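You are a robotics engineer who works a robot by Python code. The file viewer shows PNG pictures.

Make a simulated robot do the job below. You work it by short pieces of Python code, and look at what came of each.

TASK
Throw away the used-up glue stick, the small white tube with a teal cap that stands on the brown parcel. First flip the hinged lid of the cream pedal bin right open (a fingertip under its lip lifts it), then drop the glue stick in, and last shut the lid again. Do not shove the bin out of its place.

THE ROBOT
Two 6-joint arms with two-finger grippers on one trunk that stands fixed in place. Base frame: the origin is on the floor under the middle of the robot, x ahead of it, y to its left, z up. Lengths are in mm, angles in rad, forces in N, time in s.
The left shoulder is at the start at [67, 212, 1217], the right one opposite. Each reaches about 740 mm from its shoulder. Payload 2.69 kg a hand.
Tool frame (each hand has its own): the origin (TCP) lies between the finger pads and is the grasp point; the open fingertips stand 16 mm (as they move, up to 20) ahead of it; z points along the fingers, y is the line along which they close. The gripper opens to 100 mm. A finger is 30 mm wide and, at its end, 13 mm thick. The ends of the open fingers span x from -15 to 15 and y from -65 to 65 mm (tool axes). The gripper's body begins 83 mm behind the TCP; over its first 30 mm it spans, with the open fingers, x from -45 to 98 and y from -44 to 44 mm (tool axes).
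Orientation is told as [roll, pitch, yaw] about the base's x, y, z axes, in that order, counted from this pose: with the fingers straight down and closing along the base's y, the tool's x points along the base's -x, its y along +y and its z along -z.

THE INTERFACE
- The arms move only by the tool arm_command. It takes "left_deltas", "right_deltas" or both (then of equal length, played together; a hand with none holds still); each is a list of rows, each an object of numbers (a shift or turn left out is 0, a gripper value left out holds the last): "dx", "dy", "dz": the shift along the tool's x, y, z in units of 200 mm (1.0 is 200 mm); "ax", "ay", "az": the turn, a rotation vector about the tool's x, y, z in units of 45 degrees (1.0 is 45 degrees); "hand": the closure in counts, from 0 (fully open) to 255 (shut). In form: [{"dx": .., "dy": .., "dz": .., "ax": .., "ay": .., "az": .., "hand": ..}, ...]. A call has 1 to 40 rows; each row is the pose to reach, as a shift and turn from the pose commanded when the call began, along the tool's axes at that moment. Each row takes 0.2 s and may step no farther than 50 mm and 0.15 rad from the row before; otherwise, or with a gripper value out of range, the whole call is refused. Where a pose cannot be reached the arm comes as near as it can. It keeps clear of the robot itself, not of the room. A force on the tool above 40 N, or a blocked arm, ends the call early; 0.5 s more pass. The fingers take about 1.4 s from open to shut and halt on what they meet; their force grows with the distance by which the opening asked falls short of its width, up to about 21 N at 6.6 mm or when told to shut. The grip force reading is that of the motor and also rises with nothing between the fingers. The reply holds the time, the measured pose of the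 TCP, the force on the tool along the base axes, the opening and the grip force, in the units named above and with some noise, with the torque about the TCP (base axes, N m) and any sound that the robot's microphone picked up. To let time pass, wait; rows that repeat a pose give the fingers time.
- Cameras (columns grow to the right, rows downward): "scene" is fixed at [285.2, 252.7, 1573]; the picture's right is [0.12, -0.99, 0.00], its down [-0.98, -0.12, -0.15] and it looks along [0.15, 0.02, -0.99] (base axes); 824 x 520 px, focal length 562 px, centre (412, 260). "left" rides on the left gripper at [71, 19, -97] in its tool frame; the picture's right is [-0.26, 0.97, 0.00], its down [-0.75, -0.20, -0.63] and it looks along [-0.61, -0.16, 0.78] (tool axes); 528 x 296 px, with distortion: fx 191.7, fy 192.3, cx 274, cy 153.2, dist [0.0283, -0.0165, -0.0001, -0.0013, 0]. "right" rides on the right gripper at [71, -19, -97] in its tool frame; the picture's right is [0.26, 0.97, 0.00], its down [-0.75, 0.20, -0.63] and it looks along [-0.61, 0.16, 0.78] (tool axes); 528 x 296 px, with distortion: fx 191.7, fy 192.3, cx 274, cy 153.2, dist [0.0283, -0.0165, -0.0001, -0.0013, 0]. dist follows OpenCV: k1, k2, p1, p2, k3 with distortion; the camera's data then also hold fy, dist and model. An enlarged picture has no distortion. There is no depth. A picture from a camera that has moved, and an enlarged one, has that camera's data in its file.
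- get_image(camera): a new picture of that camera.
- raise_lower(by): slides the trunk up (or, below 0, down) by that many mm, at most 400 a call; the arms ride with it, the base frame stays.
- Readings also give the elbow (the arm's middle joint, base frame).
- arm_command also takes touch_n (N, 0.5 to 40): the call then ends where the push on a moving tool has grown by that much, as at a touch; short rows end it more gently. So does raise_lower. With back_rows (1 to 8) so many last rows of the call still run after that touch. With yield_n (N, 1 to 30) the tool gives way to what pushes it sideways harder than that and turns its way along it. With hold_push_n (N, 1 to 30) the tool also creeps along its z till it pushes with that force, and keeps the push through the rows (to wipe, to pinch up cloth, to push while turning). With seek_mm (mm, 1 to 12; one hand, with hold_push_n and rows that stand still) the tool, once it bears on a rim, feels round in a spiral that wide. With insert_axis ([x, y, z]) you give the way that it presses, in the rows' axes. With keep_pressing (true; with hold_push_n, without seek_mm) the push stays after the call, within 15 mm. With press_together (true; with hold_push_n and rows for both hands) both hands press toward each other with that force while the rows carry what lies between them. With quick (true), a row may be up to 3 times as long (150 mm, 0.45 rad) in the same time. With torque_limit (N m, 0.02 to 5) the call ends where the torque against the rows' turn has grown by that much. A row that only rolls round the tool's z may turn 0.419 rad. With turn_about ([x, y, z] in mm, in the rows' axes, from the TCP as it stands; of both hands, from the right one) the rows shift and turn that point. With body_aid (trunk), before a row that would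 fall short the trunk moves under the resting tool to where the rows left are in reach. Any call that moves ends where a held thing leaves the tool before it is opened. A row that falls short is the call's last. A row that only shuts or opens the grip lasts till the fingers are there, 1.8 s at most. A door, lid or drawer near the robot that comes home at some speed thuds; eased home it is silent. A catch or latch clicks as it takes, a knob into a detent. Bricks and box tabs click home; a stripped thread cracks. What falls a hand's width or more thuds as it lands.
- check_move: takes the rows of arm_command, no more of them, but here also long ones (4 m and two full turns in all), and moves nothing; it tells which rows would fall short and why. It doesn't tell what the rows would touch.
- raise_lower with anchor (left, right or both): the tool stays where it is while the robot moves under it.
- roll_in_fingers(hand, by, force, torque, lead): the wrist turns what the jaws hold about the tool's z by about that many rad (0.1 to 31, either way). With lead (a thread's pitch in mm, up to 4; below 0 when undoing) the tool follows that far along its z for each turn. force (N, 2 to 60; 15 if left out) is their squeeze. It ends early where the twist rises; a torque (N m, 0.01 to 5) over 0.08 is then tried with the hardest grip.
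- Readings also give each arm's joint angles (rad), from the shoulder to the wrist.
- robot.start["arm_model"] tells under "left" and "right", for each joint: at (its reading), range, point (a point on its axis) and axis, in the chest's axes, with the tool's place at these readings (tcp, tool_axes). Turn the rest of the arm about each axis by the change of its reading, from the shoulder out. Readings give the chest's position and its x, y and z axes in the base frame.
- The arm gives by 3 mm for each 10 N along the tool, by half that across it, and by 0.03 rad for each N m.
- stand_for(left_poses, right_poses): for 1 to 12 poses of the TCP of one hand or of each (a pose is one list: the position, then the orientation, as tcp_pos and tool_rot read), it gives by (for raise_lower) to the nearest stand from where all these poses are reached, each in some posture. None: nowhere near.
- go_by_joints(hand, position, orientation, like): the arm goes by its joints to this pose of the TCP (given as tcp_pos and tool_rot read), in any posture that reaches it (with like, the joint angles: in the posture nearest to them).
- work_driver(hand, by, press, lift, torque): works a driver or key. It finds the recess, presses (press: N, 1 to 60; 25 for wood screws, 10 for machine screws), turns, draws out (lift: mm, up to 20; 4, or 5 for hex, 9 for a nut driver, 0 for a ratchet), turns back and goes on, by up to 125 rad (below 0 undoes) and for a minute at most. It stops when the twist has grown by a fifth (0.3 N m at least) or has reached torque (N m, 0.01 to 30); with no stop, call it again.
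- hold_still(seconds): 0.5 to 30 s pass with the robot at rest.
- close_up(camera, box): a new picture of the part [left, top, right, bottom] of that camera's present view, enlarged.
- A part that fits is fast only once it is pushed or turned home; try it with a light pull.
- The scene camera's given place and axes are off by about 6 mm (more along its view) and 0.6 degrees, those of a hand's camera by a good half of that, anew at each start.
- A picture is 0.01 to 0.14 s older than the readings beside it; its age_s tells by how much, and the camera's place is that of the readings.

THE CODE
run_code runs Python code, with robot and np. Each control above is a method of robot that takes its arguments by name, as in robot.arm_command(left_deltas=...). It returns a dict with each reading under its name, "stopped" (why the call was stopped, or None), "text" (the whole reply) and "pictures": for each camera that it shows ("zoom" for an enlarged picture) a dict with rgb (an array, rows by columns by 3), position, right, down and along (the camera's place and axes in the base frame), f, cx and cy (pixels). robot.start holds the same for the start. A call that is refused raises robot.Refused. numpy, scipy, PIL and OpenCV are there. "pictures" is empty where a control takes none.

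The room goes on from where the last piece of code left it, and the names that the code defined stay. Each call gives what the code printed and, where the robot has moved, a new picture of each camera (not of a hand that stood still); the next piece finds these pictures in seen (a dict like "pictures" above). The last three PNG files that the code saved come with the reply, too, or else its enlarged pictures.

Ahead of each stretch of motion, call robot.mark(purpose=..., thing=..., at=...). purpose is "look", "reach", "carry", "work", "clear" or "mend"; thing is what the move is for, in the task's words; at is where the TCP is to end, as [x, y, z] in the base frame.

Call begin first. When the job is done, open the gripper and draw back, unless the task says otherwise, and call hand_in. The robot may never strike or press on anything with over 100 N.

Request:
begin()

```text
The code runs in /workdir/runs/start0.
time: 0.0
left_tcp_pos: [272.8, 299.2, 799.7]
left_tool_rot: [0.001, 0.0, -0.001]
left_wrist_force: [0.0, 0.0, 0.2]
left_moment: [0.01, 0.02, 0.03]
left_width: 100.0
left_grip_force: 0.0
left_joint angles: [-0.169, 0.113, 0.0, 2.171, 0.127, -2.005, 0.023]
left_elbow: [44.3, 245.2, 932.0]
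right_tcp_pos: [465.9, -212.4, 764.4]
right_tool_rot: [0.0, -0.002, 0.0]
right_wrist_force: [-0.6, -0.8, -0.1]
right_moment: [-0.03, -0.01, -0.01]
right_width: 99.8
right_grip_force: 0.1
right_joint angles: [0.461, -0.033, 0.0, 1.251, 0.0, -1.689, 0.147]
right_elbow: [223.7, -190.6, 969.5]
trunk travel left (down, up): [-775.0, 165.0]
chest position: [-0.0, 0.2, 1217.7]
chest axes: [[1.0, 0.0, -0.0001], [0.0, 1.0, 0.0], [0.0001, 0.0, 1.0]]
at 0 s; pictures: scene, right, left
```

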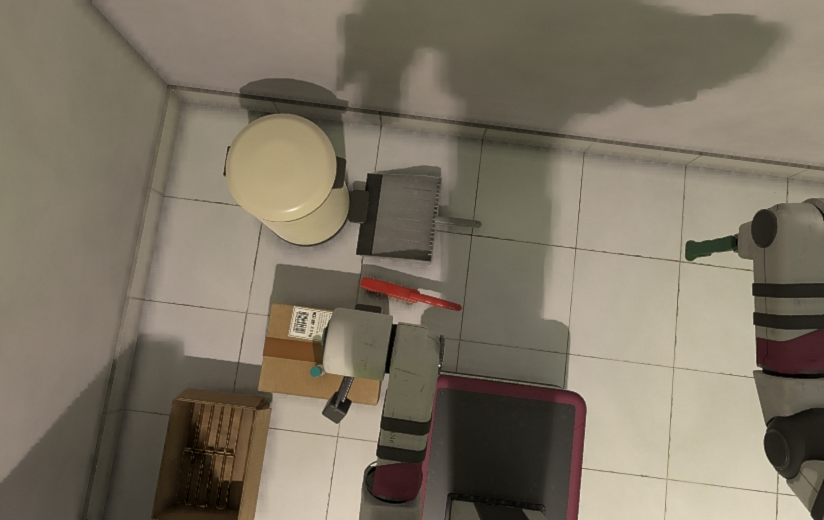

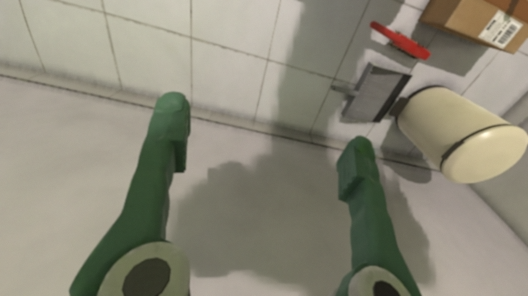

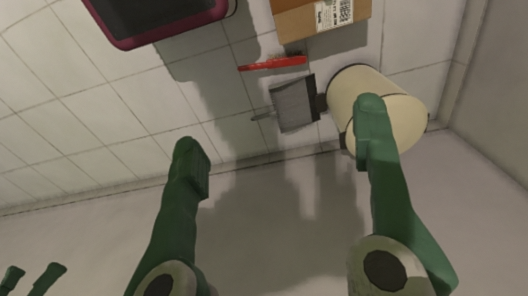

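```python
import json
print(robot.start.keys())
print(robot.start["arm_model"])
for k,p in robot.start["pictures"].items():
    print(k,{a:b for a,b in p.items() if a!='rgb'})
from PIL import Image
z1=robot.close_up(camera="scene",box=[200,90,400,260])
z2=robot.close_up(camera="scene",box=[240,280,400,430])
z3=robot.close_up(camera="right",box=[378,60,528,200])
for z in (z1,z2,z3):
    print({a:b for a,b in z['pictures']['zoom'].items() if a!='rgb'}, z['pictures']['zoom']['rgb'].shape)
```

```text
dict_keys(['stopped', 'text', 'time', 'left_tcp_pos', 'left_tool_rot', 'left_wrist_force', 'left_moment', 'left_width', 'left_grip_force', 'left_joint angles', 'left_elbow', 'right_tcp_pos', 'right_tool_rot', 'right_wrist_force', 'right_moment', 'right_width', 'right_grip_force', 'right_joint angles', 'right_elbow', 'trunk travel left (down, up)', 'chest position', 'chest axes', 'pictures', 'arm_model'])
{'left': {'at': [-0.16912, 0.1131, 0.0, 2.17049, 0.12758, -2.00486, 0.02234], 'range': [[-1.15192, 2.96706], [-0.40143, 2.56563], [0.0, 0.0], [0.03491, 2.51327], [-2.86234, 2.86234], [-2.00713, 2.00713], [-3.00197, 3.00197]], 'point': [[69.9, 148.0, 0.1], [66.7, 212.1, 0.3], [52.4, 221.5, -84.3], [46.3, 244.8, -286.1], [126.2, 246.5, -279.1], [272.6, 300.1, -211.8], [272.6, 300.1, -266.8]], 'axis': [[0.0, -0.9553, -0.2956], [0.9858, 0.0497, -0.1606], [0.0, 0.0, 0.0], [0.0313, -0.9928, -0.1154], [-0.907, 0.0203, -0.4207], [-0.0224, -0.9997, -0.0001], [-0.0001, -0.0001, 1.0]], 'slides': [False, False, False, False, False, False, False], 'tcp': [272.6, 300.1, -416.8], 'tool_axes': [[-1.0, 0.0, -0.0001], [0.0, 1.0, 0.0001], [0.0001, 0.0001, -1.0]]}, 'right': {'at': [0.46024, -0.03299, 0.0, 1.2514, -0.00052, -1.68965, 0.14573], 'range': [[-1.15192, 2.96706], [-0.40143, 2.56563], [0.0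, 0.0], [0.03491, 2.51327], [-2.86234, 2.86234], [-2.00713, 2.00713], [-3.00197, 3.00197]], 'point': [[69.9, -148.1, 0.1], [78.3, -211.7, 1.9], [114.5, -206.4, -76.2], [223.8, -190.2, -246.8], [301.0, -178.9, -265.2], [466.5, -212.1, -246.2], [466.5, -212.1, -301.2]], 'axis': [[0.0, -0.9554, 0.2955], [-0.8959, -0.1313, -0.4245], [0.0, 0.0, 0.0], [0.1452, -0.9894, -0.0005], [0.9824, 0.1441, 0.1187], [0.1451, -0.9894, 0.0], [0.0002, 0.0, -1.0]], 'slides': [False, False, False, False, False, False, False], 'tcp': [466.5, -212.1, -451.2], 'tool_axes': [[-1.0, 0.0001, -0.0002], [0.0001, 1.0, 0.0], [0.0002, 0.0, -1.0]]}}
scene {'position': array([ 285.2,  252.7, 1573. ]), 'right': array([ 0.1183, -0.993 ,  0.    ]), 'down': array([-0.9822, -0.117 , -0.1472]), 'along': array([ 0.1462,  0.0174, -0.9891]), 'f': 561.7, 'cx': 412.0, 'cy': 260.0, 'age_s': 0.059}
right {'position': array([ 395.1, -230.9,  862.4]), 'right': array([-2.590e-01,  9.659e-01, -6.000e-04]), 'down': array([0.7507, 0.2016, 0.6291]), 'along': array([ 0.6078,  0.1626, -0.7773]), 'f': 191.7, 'cx': 274.0, 'cy': 153.2, 'fy': 192.3, 'dist': array([ 0.0283, -0.0165, -0.0001, -0.0013,  0.    ]), 'model': 'radial', 'age_s': 0.027}
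left {'position': array([203.2, 320.1, 897.3]), 'right': array([2.582e-01, 9.661e-01, 4.000e-04]), 'down': array([ 0.7508, -0.201 ,  0.6292]), 'along': array([ 0.608 , -0.1622, -0.7772]), 'f': 191.7, 'cx': 274.0, 'cy': 153.2, 'fy': 192.3, 'dist': array([ 0.0283, -0.0165, -0.0001, -0.0013,  0.    ]), 'model': 'radial', 'age_s': 0.04}
{'position': array([ 285.2,  252.7, 1573. ]), 'right': array([ 0.1183, -0.993 ,  0.    ]), 'down': array([-0.9822, -0.117 , -0.1472]), 'along': array([ 0.1462,  0.0174, -0.9891]), 'f': 1718.3, 'cx': 754.6, 'cy': 520.0, 'age_s': 0.059} (520, 824, 3)
{'position': array([ 285.2,  252.7, 1573. ]), 'right': array([ 0.1183, -0.993 ,  0.    ]), 'down': array([-0.9822, -0.117 , -0.1472]), 'along': array([ 0.1462,  0.0174, -0.9891]), 'f': 1947.4, 'cx': 730.9, 'cy': -69.3, 'age_s': 0.059} (520, 824, 3)
{'position': array([ 395.1, -230.9,  862.4]), 'right': array([-2.590e-01,  9.659e-01, -6.000e-04]), 'down': array([0.7507, 0.2016, 0.6291]), 'along': array([ 0.6078,  0.1626, -0.7773]), 'f': 401.9, 'cx': -84.3, 'cy': 197.6, 'age_s': 0.027} (296, 528, 3)
at 0 s; pictures: 002_zoom.png, 003_zoom.png, 004_zoom.png
```

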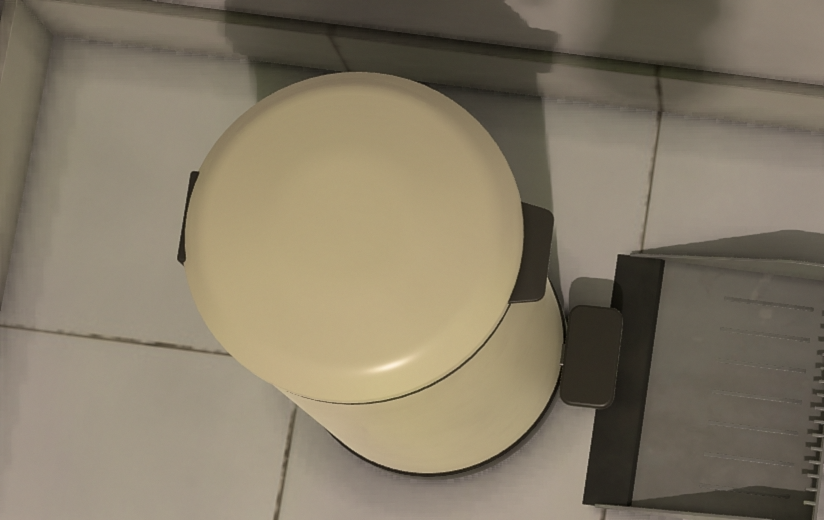

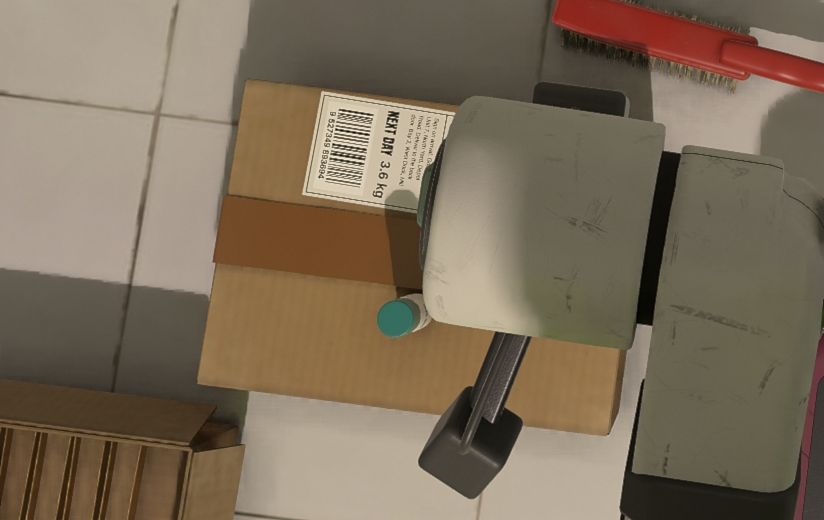

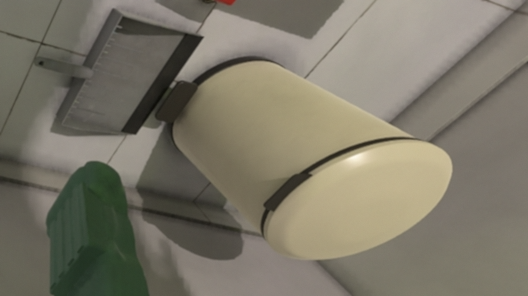

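```python
Z={}
def cu(name,cam,box):
    r=robot.close_up(camera=cam,box=box)
    p=r['pictures']['zoom']; Z[name]=p
    print(name,{a:b for a,b in p.items() if a in('f','cx','cy')},p['rgb'].shape)
    return p
Z['s_bin']=z1['pictures']['zoom'];Z['s_par']=z2['pictures']['zoom'];Z['r_bin']=z3['pictures']['zoom']
def save(p,name,s=2):
    im=Image.fromarray(np.asarray(p['rgb']).astype(np.uint8)); im=im.resize((im.width*s,im.height*s),Image.BICUBIC); im.save(name+'.png')
p=cu('r_lid','right',[430,120,528,190]);save(p,'a')
p=cu('l_bin','left',[305,55,455,175]);save(p,'b')
p=cu('r_par','right',[410,0,528,66]);save(p,'c')
```

```text
r_lid {'f': 808.3, 'cx': -602.1, 'cy': 140.3} (296, 528, 3)
l_bin {'f': 477.3, 'cx': 1.6, 'cy': 242.0} (296, 528, 3)
r_par {'f': 772.3, 'cx': -543.1, 'cy': 642.4} (296, 528, 3)
at 0 s; pictures: a.png, b.png, c.png
```

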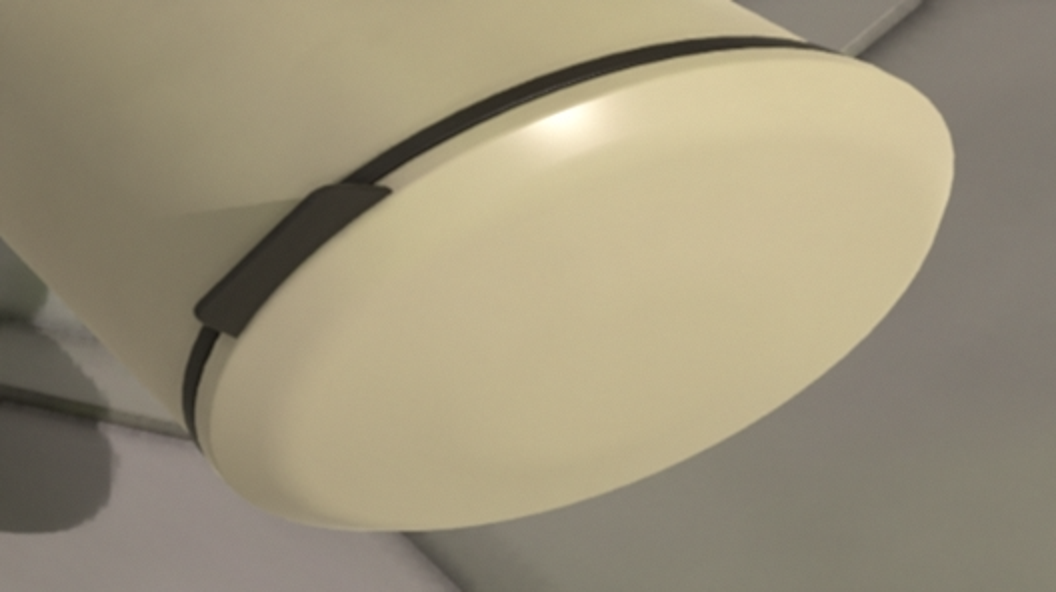

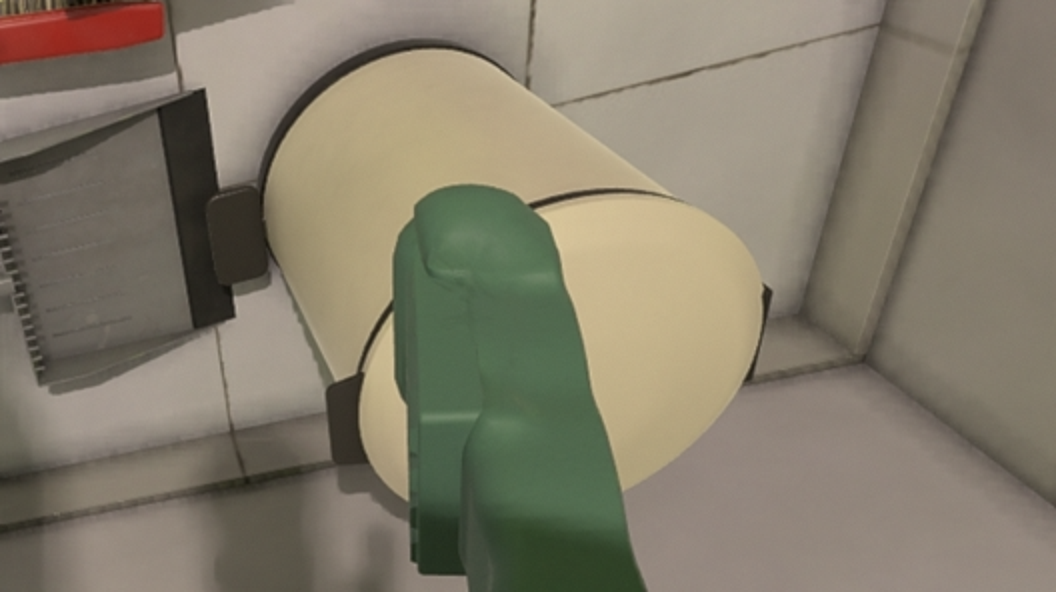

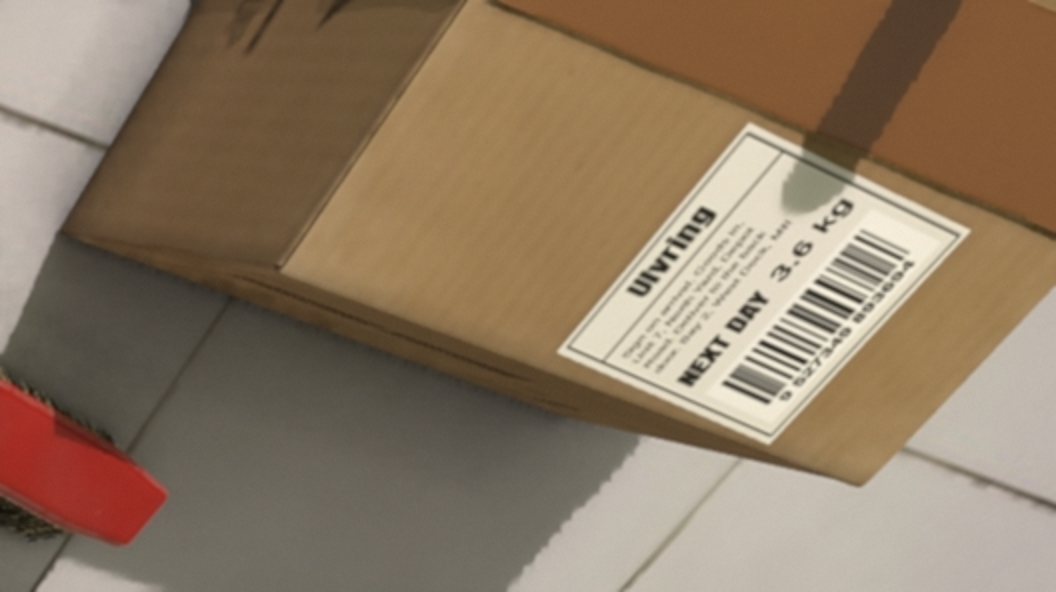

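```python
import cv2
def ray(p,u,v):
    if 'dist' in p and p.get('dist') is not None:
        K=np.array([[p['f'],0,p['cx']],[0,p['fy'],p['cy']],[0,0,1]])
        x,y=cv2.undistortPoints(np.array([[[u,v]]],float),K,np.array(p['dist']))[0,0]
    else:
        x=(u-p['cx'])/p['f'];y=(v-p['cy'])/p['f']
    d=p['along']+x*p['right']+y*p['down']
    return np.array(p['position'],float),d/np.linalg.norm(d)
def proj(p,P):
    P=np.atleast_2d(P)-p['position']
    c=np.stack([P@p['right'],P@p['down'],P@p['along']],1)
    if 'dist' in p and p.get('dist') is not None:
        K=np.array([[p['f'],0,p['cx']],[0,p['fy'],p['cy']],[0,0,1]])
        return cv2.projectPoints(c,np.zeros(3),np.zeros(3),K,np.array(p['dist']))[0][:,0]
    return np.stack([c[:,0]/c[:,2]*p['f']+p['cx'],c[:,1]/c[:,2]*p['f']+p['cy']],1)
def tri(*obs):
    A=np.zeros((3,3));b=np.zeros(3);R=[]
    for p,u,v in obs:
        o,d=ray(p,u,v);M=np.eye(3)-np.outer(d,d);A+=M;b+=M@o;R.append((o,M))
    P=np.linalg.solve(A,b)
    return P.round(1),[round(float(np.linalg.norm(M@(P-o))),1) for o,M in R]
def onz(p,u,v,z):
    o,d=ray(p,u,v);return (o+d*(z-o[2])/d[2]).round(1)
S=Z['s_bin'];R_=Z['r_lid'];L=Z['l_bin']
print('lip near root',tri((S,509,303),(R_,392/2,190/2),(L,364/2,372/2)))
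print('lip far root',tri((S,521,202),(R_,237/2,337/2),(L,368/2,463/2)))
print('lip near out',tri((S,544,300),(R_,322/2,186/2),(L,327/2,385/2)))
print('lip far out',tri((S,554,211),(R_,194/2,314/2),(L,332/2,462/2)))
print('hinge near',tri((S,178,260),(L,772/2,290/2)))
print('hinge far',tri((S,191,172),(L,753/2,378/2)))
SP=Z['s_par'];RP=Z['r_par']
print('label',tri((SP,322,91),(RP,770/2,444/2)),tri((SP,303,196),(RP,971/2,230/2)))
print('corner',tri((SP,246,80),(RP,862/2,486/2)))
s0=robot.start['pictures']['scene']
print('floor corner',onz(s0,182,103,0),onz(s0,583,152,0),onz(s0,140,298,0))
p=cu('s_glue','scene',[290,345,350,395]);save(p,'a',1)
p=cu('s_lid','scene',[220,108,356,228]);save(p,'b',2)
p=cu('l_par','left',[262,0,380,66]);save(p,'c',2)
```

```text
lip near root (array([598.7, 469. , 349.5]), [6.4, 7.5, 3.6])
lip far root (array([676.1, 469.7, 351.5]), [6.1, 7.6, 4.8])
lip near out (array([605. , 444.6, 346.7]), [6.0, 7.2, 3.3])
lip far out (array([672. , 445.4, 348.7]), [6.8, 7.8, 4.4])
hinge near (array([609.3, 721.4, 343.8]), [0.5, 0.5])
hinge far (array([676.5, 722.1, 346.6]), [0.6, 0.6])
label (array([332.7, 561.9, 132.9]), [10.9, 10.9]) (array([255. , 563.6, 133.3]), [11.1, 11.1])
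corner (array([334.4, 619.8, 129.4]), [10.7, 10.7])
floor corner [ 903.  1010.5    0. ] [ 892.7 -176.9    0. ] [ 320.6 1024.7    0. ]
s_glue {'f': 5842.1, 'cx': 1368.8, 'cy': -884.0} (520, 824, 3)
s_lid {'f': 2434.2, 'cx': 949.3, 'cy': 658.7} (520, 824, 3)
l_par {'f': 864.5, 'cx': 53.3, 'cy': 683.0} (296, 528, 3)
at 0 s; pictures: a.png, b.png, c.png
```

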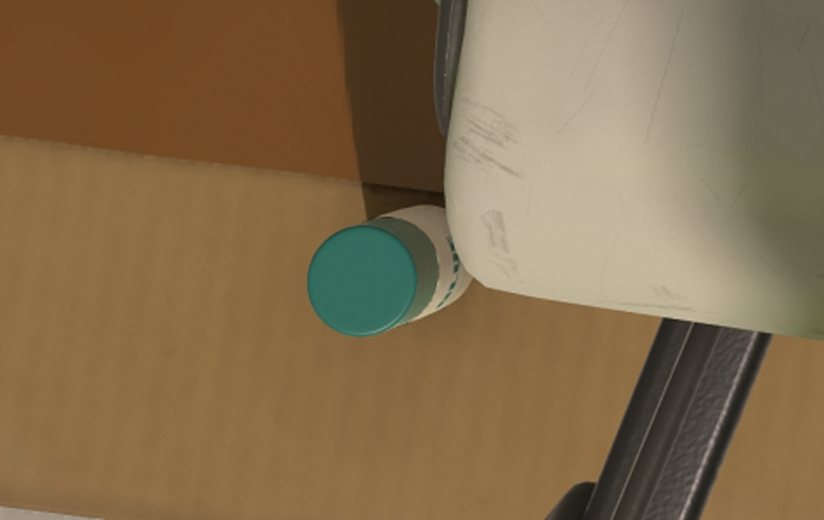

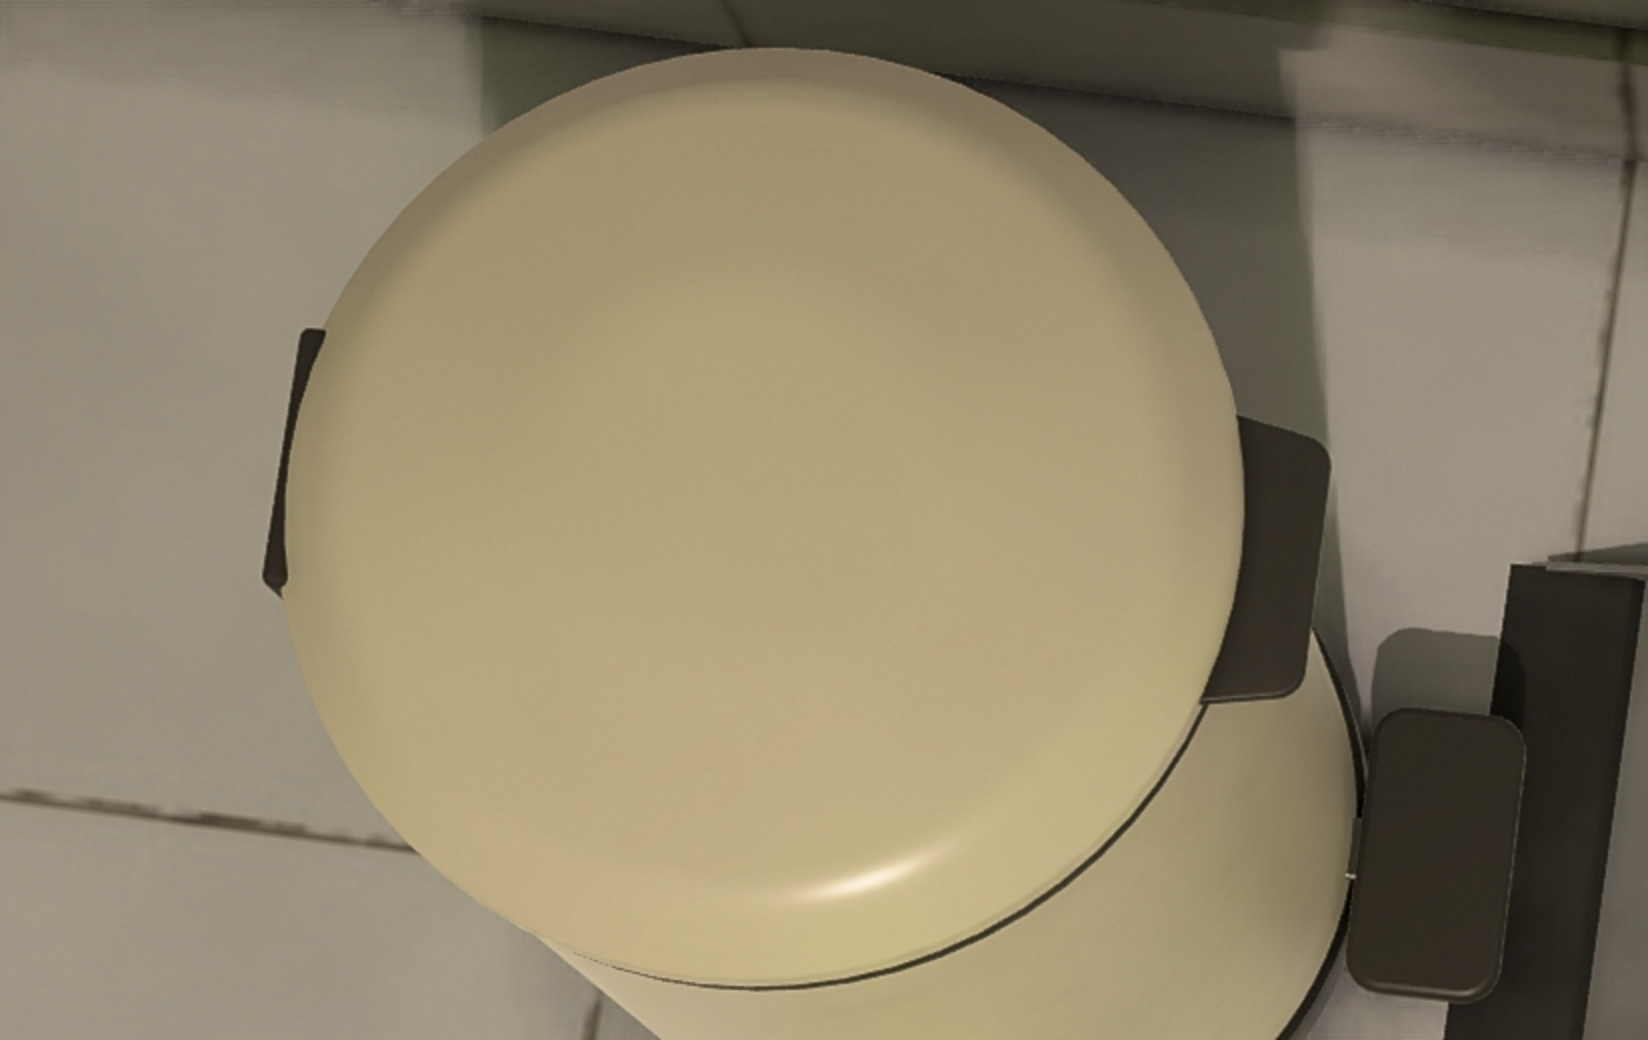

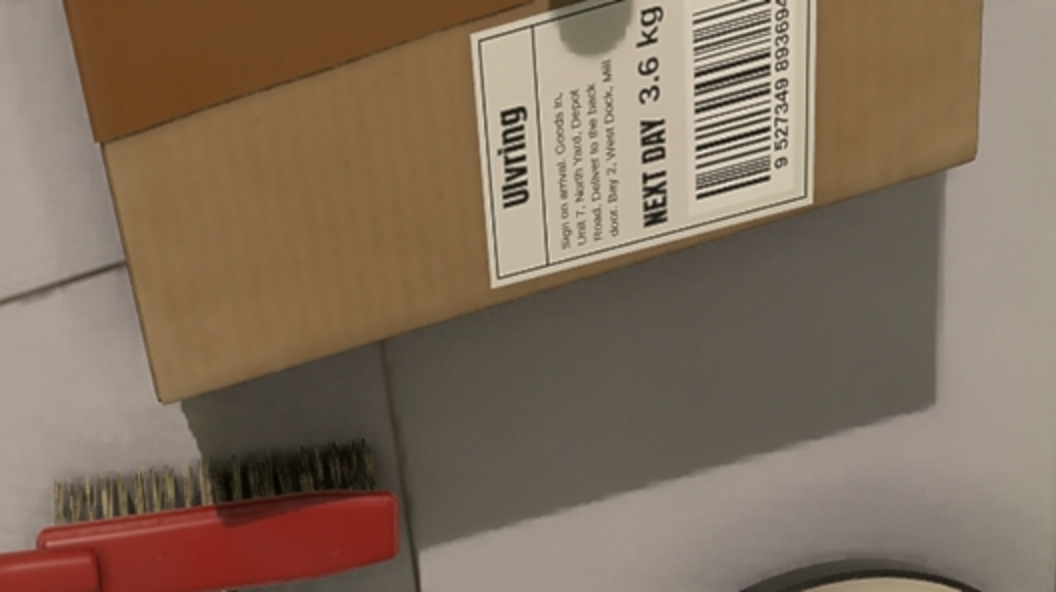

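```python
def tiles(cam,boxes):
    return [robot.close_up(camera=cam,box=b)['pictures']['zoom'] for b in boxes]
TS=tiles('scene',[[x,y,x+275,y+174] for x in (80,330,549) for y in (70,220,346)])
TL=tiles('left',[[x,y,x+176,y+99] for x in (0,120,240,352) for y in (0,70,130)])
TR=tiles('right',[[x,y,x+176,y+99] for x in (120,240,352) for y in (0,80)])
def ortho(T,z=0,x0=1000,x1=-100,y0=1100,y1=-600,s=1.0):
    xs=np.arange(x0,x1,-s);ys=np.arange(y0,y1,-s)
    X,Y=np.meshgrid(xs,ys,indexing='ij');P=np.stack([X.ravel(),Y.ravel(),np.full(X.size,z)],1)
    out=np.zeros(X.shape+(3,),np.uint8)
    for p in T:
        uv=proj(p,P).reshape(X.shape+(2,)).astype(np.float32)
        h,w=p['rgb'].shape[:2]
        m=(uv[...,0]>1)&(uv[...,0]<w-2)&(uv[...,1]>1)&(uv[...,1]<h-2)
        im=cv2.remap(np.asarray(p['rgb']).astype(np.uint8),uv[...,0]-.5,uv[...,1]-.5,cv2.INTER_CUBIC)
        out[m]=im[m]
    return out
OS,OL,OR=ortho(TS),ortho(TL),ortho(TR)
for n,o in zip('abc',(OS,OL,OR)): Image.fromarray(o).save(n+'.png')
```

```text
at 0 s; pictures: a.png, b.png, c.png
```

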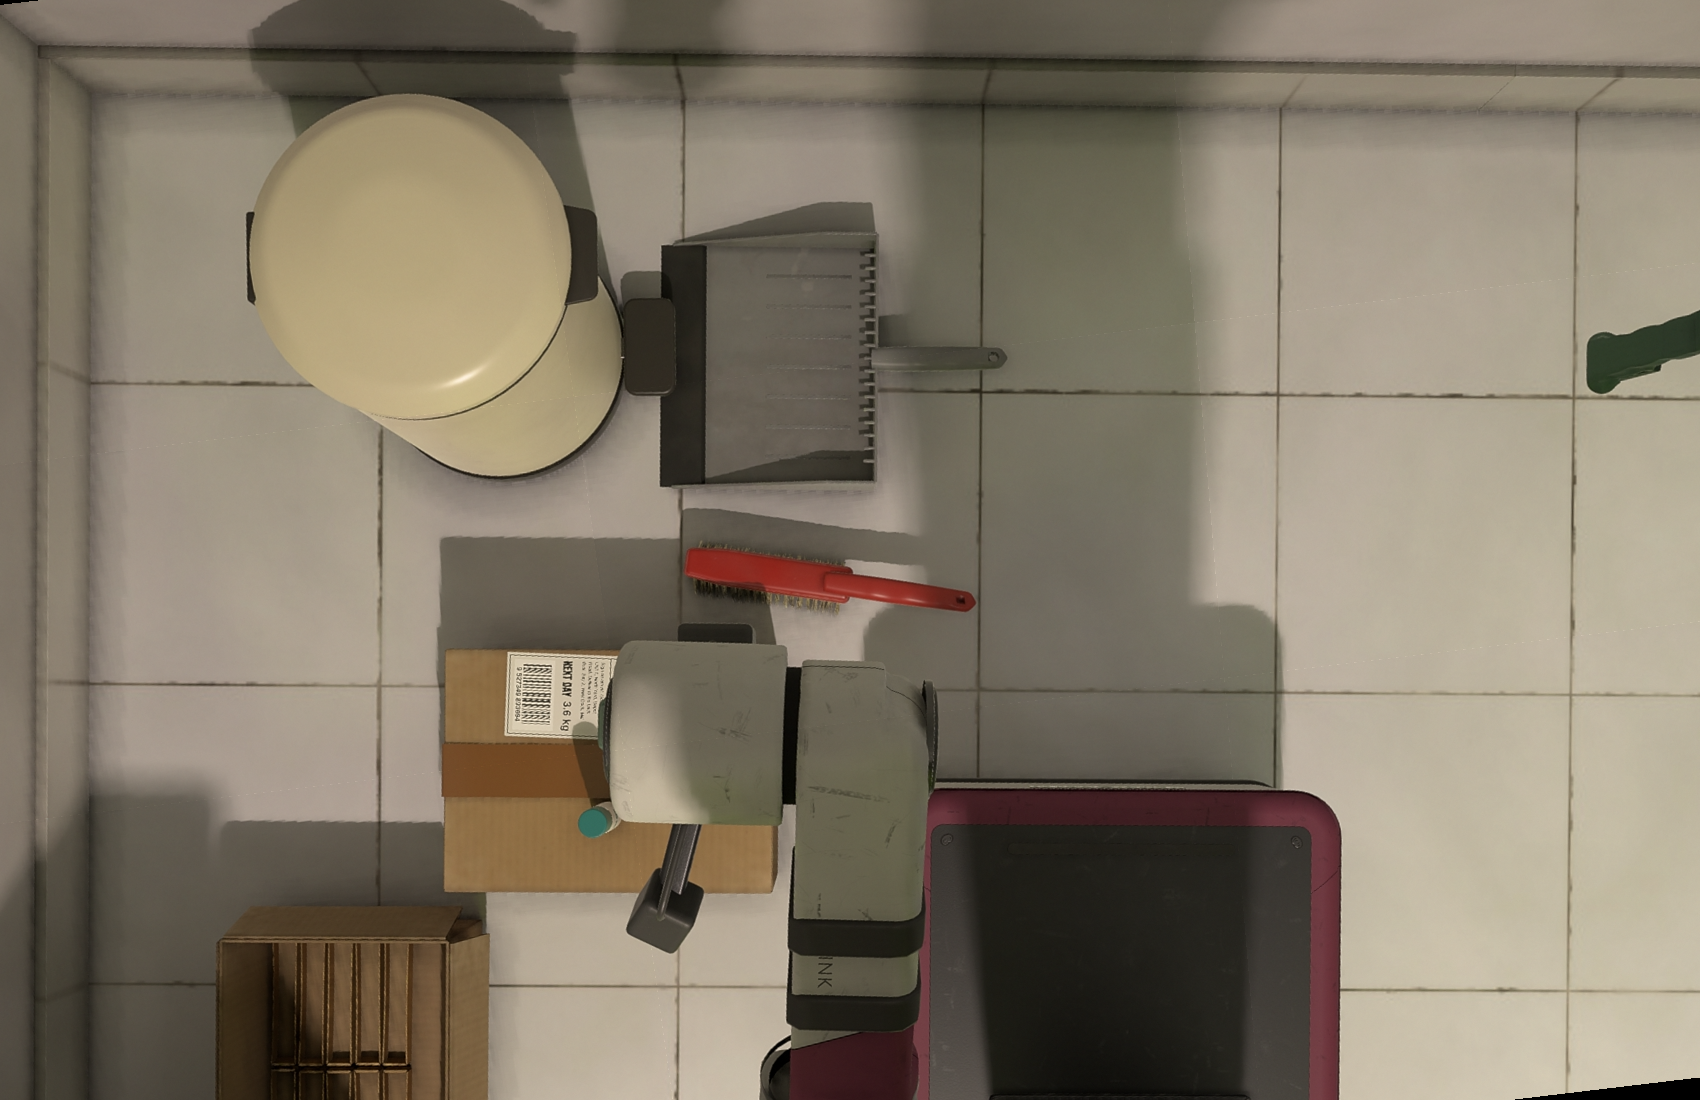

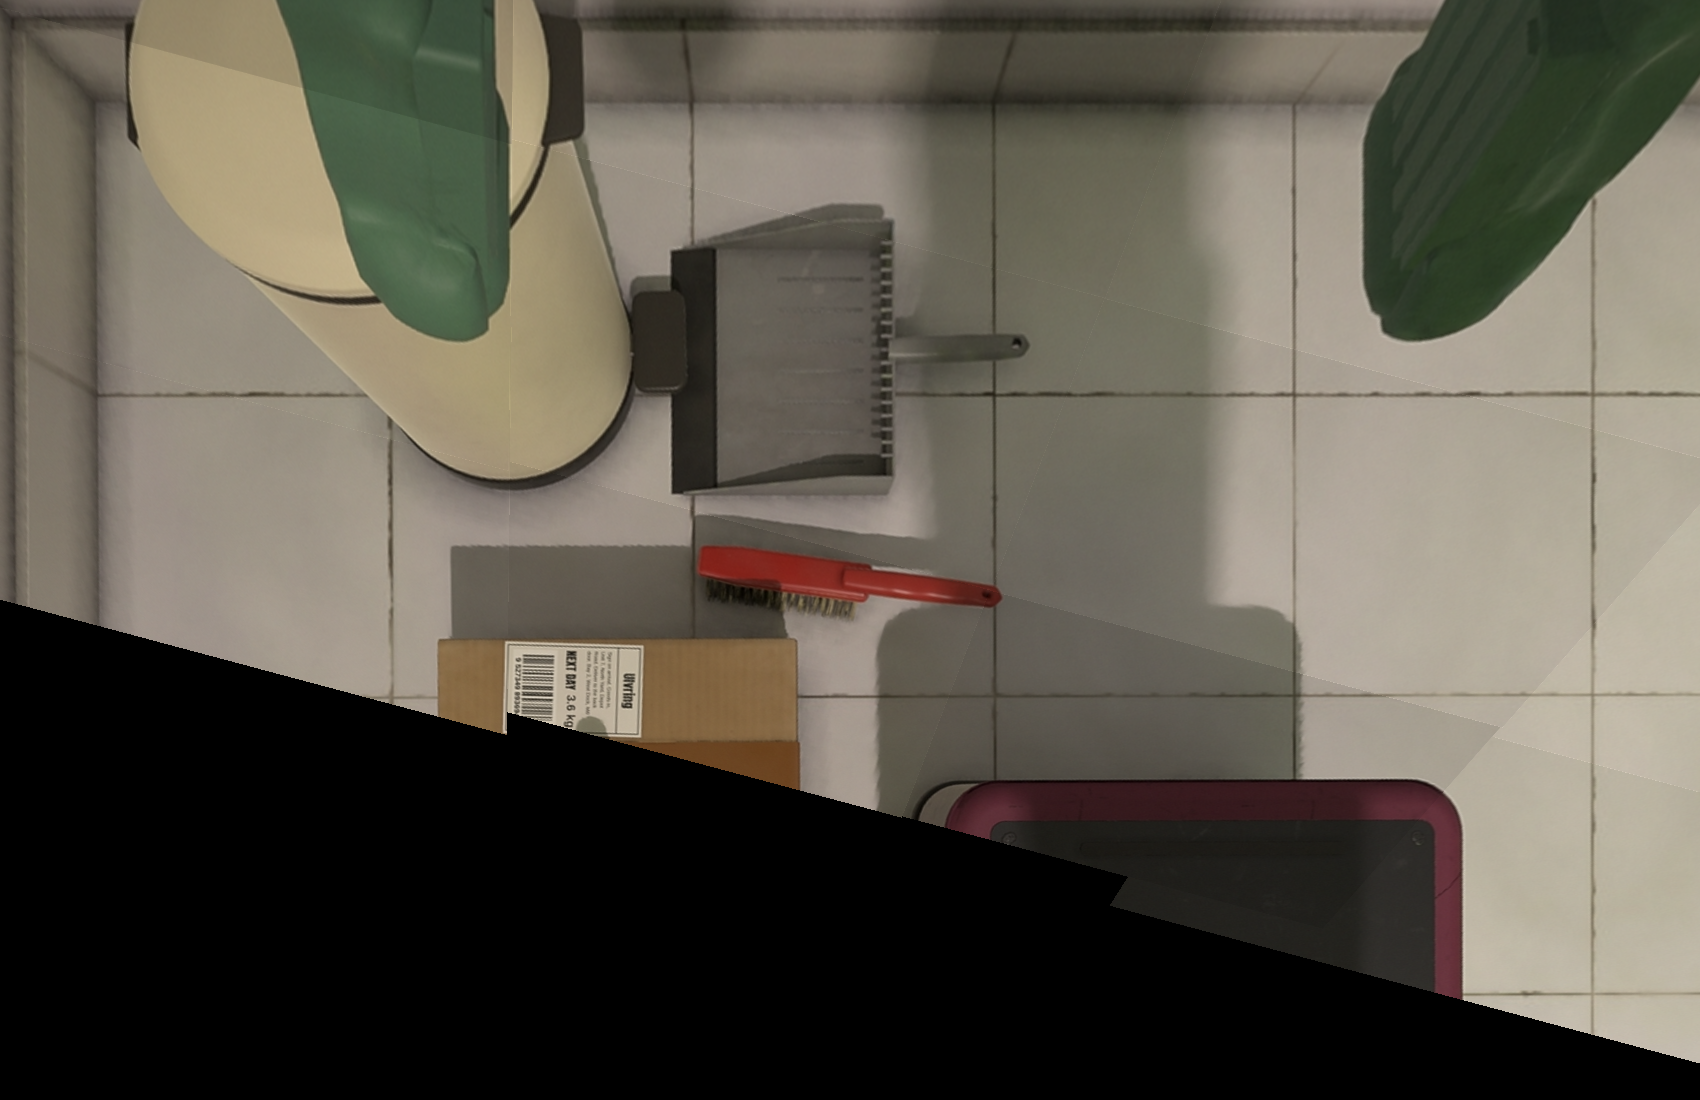

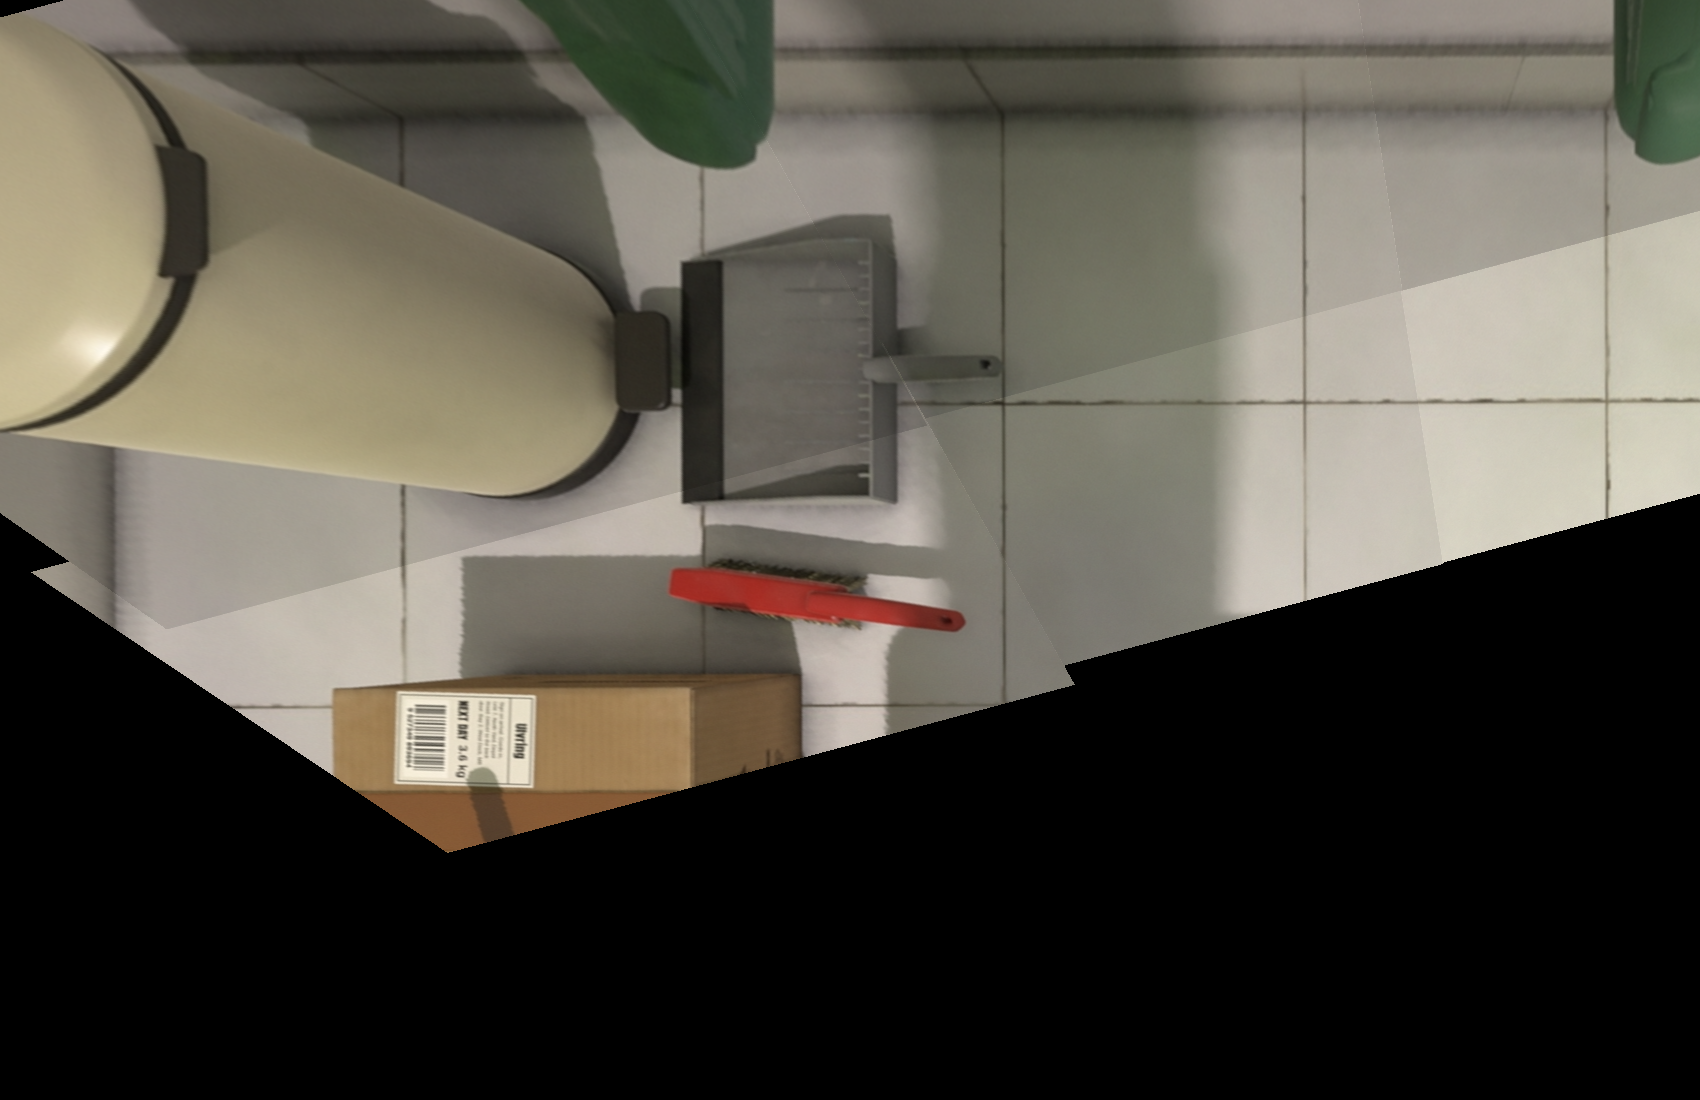

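```python
from scipy.optimize import least_squares
from scipy.spatial.transform import Rotation as Rot
from scipy.ndimage import gaussian_filter1d
def refine(O,c,r,kind):
    g=O.astype(float).mean(2)
    if kind=='x': pr=g[r-8:r+9,c-20:c+21].mean(1)
    else: pr=g[r-20:r+21,c-8:c+9].mean(0)
    pr=gaussian_filter1d(pr,1.0);k=int(np.argmin(pr[1:-1]))+1
    d=k-8+0.5*(pr[k-1]-pr[k+1])/(pr[k-1]-2*pr[k]+pr[k+1])
    return (c,r+d) if kind=='x' else (c+d,r)
lines={'scene':(OS,[('x',0,[(150,383),(270,384),(930,392),(1100,393),(1400,396),(1650,399)]),('x',-1,[(150,683),(300,684),(1100,691),(1400,693),(1650,695)]),('x',-2,[(150,984),(580,986),(1450,990),(1650,991)]),('y',2,[(381,500),(380,620),(380,780)]),('y',1,[(683,150),(678,1050)]),('y',0,[(982,170),(980,500),(978,740)]),('y',-1,[(1280,170),(1277,520)]),('y',-2,[(1576,170),(1572,520),(1569,850),(1567,1050)])]),
'left':(OL,[('x',0,[(150,395),(300,395),(950,394),(1100,394),(1400,394),(1650,394)]),('x',-1,[(415,697),(840,696),(1100,696),(1400,695),(1650,694)]),('x',-2,[(1540,993),(1650,993)]),('y',2,[(391,500),(392,620)]),('y',1,[(692,150),(694,610)]),('y',0,[(994,170),(995,500),(996,740)]),('y',-1,[(1294,170),(1295,520)]),('y',-2,[(1593,270),(1593,520),(1593,850)])]),
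'right':(OR,[('x',0,[(950,403),(1100,403),(1400,401),(1650,400)]),('x',-1,[(280,707),(840,705),(950,705)]),('y',2,[(401,150),(403,530),(404,630)]),('y',1,[(702,210),(704,640)]),('y',0,[(1003,170),(1003,500),(1004,650)]),('y',-1,[(1304,170),(1305,520)]),('y',-2,[(1606,220),(1607,470)])])}
P0=robot.start['pictures']
LO=[]
for cam,(O,ls) in lines.items():
    for kind,idx,pts in ls:
        for c,r in pts:
            c2,r2=refine(O,c,r,kind);P=np.array([1000-r2,1100-c2,0.]);o=P0[cam]['position'];d=P-o
            LO.append((cam,kind,idx,d/np.linalg.norm(d)))
LP=Z['l_par'];SL=Z['s_lid']
PT={'lipnr':[('scene',SL,1201/2,702/2),('right',R_,392/2,190/2),('left',L,364/2,372/2)],
'lipfr':[('scene',SL,1237/2,415/2),('right',R_,237/2,337/2),('left',L,368/2,463/2)],
'lab1':[('scene',SP,322,91),('right',RP,770/2,444/2),('left',LP,812/2,204/2)],
'lab2':[('scene',SP,303,196),('right',RP,971/2,230/2)],
'lab3':[('right',RP,557/2,353/2),('left',LP,492/2,288/2)],
'lab4':[('right',RP,749/2,123/2),('left',LP,470/2,34/2)],
'c1':[('scene',SP,246,80),('right',RP,862/2,486/2),('left',LP,976/2,159/2)],
'c2':[('right',RP,280/2,270/2),('left',LP,162/2,403/2)]}
cams=['scene','left','right'];names=list(PT)
X0=np.concatenate([np.zeros(18),[605,105,0,300]]+[tri(*[(p,u,v) for _,p,u,v in PT[n]])[0] for n in names])
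def res(X):
    r=[];C={}
    for k,c in enumerate(cams):
        t=X[6*k:6*k+3];w=X[6*k+3:6*k+6];C[c]=(P0[c]['position']+t,Rot.from_rotvec(w).as_matrix())
        r+=list(t/(5 if c=='scene' else 2.5))+list(w/np.radians(.45 if c=='scene' else .28))
    gx,gy,ga,gp=X[18:22];r+=[ga/0.005,(gp-300)/1.]
    for cam,kind,idx,d in LO:
        o,Rm=C[cam];d=Rm@d;P=o-d*o[2]/d[2]
        x=P[0]+ga*P[1];y=P[1]-ga*P[0]
        r.append(((x-gx-idx*gp) if kind=='x' else (y-gy-idx*gp))/0.5)
    for k,n in enumerate(names):
        P=X[22+3*k:25+3*k]
        for cam,p,u,v in PT[n]:
            o,Rm=C[cam];d=Rm@ray(p,u,v)[1];r+=list(np.cross(d,P-o)/0.8)
    return np.array(r)
sol=least_squares(res,X0,x_scale='jac');X=sol.x
np.set_printoptions(suppress=True,precision=3,linewidth=160)
sd=np.sqrt(np.diag(np.linalg.inv(sol.jac.T@sol.jac)))
print(2*sol.cost,len(sol.fun))
CORR={}
for k,c in enumerate(cams):
    print(c,X[6*k:6*k+3],np.degrees(X[6*k+3:6*k+6]))
    B=np.stack([P0[c]['right'],P0[c]['down'],P0[c]['along']],1)
    CORR[c]=(B.T@X[6*k:6*k+3],B.T@X[6*k+3:6*k+6])
print(X[18:22])
for k,n in enumerate(names):print(n,X[22+3*k:25+3*k],sd[22+3*k:25+3*k])
def fix(p,c):
    q=dict(p);B=np.stack([p['right'],p['down'],p['along']],1);t,w=CORR[c]
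    q['position']=p['position']+B@t;B2=B@Rot.from_rotvec(w).as_matrix()
    q['right'],q['down'],q['along']=B2.T;return q
fS,fR,fL=fix(SL,'scene'),fix(R_,'right'),fix(L,'left')
zl=X[24]
for n,(u,v) in dict(o1=(1331,462),o2=(1303,680),h1=(302,330),h2=(263,580)).items(): print(n,onz(fS,u/2,v/2,zl))
print(tri((fS,263/2,580/2),(fL,772/2,290/2)),tri((fS,302/2,330/2),(fL,753/2,378/2)))
pts=np.array([onz(fS,u/2,v/2,zl-3) for u,v in [(780,47),(485,140),(325,330),(286,520),(415,850),(760,984),(1100,850),(1201,702),(1244,510),(1237,415),(1100,170),(945,75)]])
def circ(pts):
    s=least_squares(lambda c:np.hypot(pts[:,0]-c[0],pts[:,1]-c[1])-c[2],[pts[:,0].mean(),pts[:,1].mean(),100]);return s.x,s.fun
print(circ(pts))
G=fix(Z['s_glue'],'scene')
for z in (220,230,240,250):print(onz(G,362,280,z),np.linalg.norm(onz(G,307,280,z)-onz(G,417,280,z)))
print(onz(G,427,255,X[30]))
```

```text
27.87540287410359 153
scene [-3.668 -0.037  9.917] [-0.8    0.342  0.403]
left [-0.977 -0.898 -1.463] [-0.357  0.272 -0.191]
right [ 1.894  0.907 -3.737] [ 0.19   0.043 -0.205]
[598.59   99.006  -0.    300.387]
lipnr [591.69  457.924 354.801] [2.144 2.064 1.281]
lipfr [668.612 458.618 356.174] [2.199 2.134 1.263]
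lab1 [328.477 541.177 151.752] [2.163 2.038 1.548]
lab2 [252.067 543.237 151.792] [2.201 2.147 1.677]
lab3 [324.722 427.651 151.272] [2.052 2.035 1.699]
lab4 [248.64  429.768 151.496] [2.053 2.042 1.732]
c1 [330.162 598.443 147.843] [2.242 2.102 1.553]
c2 [329.881 301.351 148.392] [1.939 1.904 1.654]
o1 [660.2 433.5 354.8]
o2 [601.3 432.4 354.8]
h1 [660.8 704.5 354.8]
h2 [593.  703.  354.8]
(array([592.2, 701.9, 358. ]), [0.0, 0.0]) (array([659.7, 704. , 357.6]), [0.5, 0.5])
(array([629.429, 578.188, 125.831]), array([ 0.558,  0.377,  0.101, -1.569,  0.263,  0.473,  1.415, -0.406, -1.228, -0.772,  0.047,  0.741]))
[178.6 453.7 220. ] 25.092229873010524
[179.3 452.2 230. ] 24.992999019725517
[180.1 450.7 240. ] 24.69534369066363
[180.8 449.3 250. ] 24.496938584239413
[181.2 449.2 151.8]
at 0 s; pictures: none, as the robot has not moved
```

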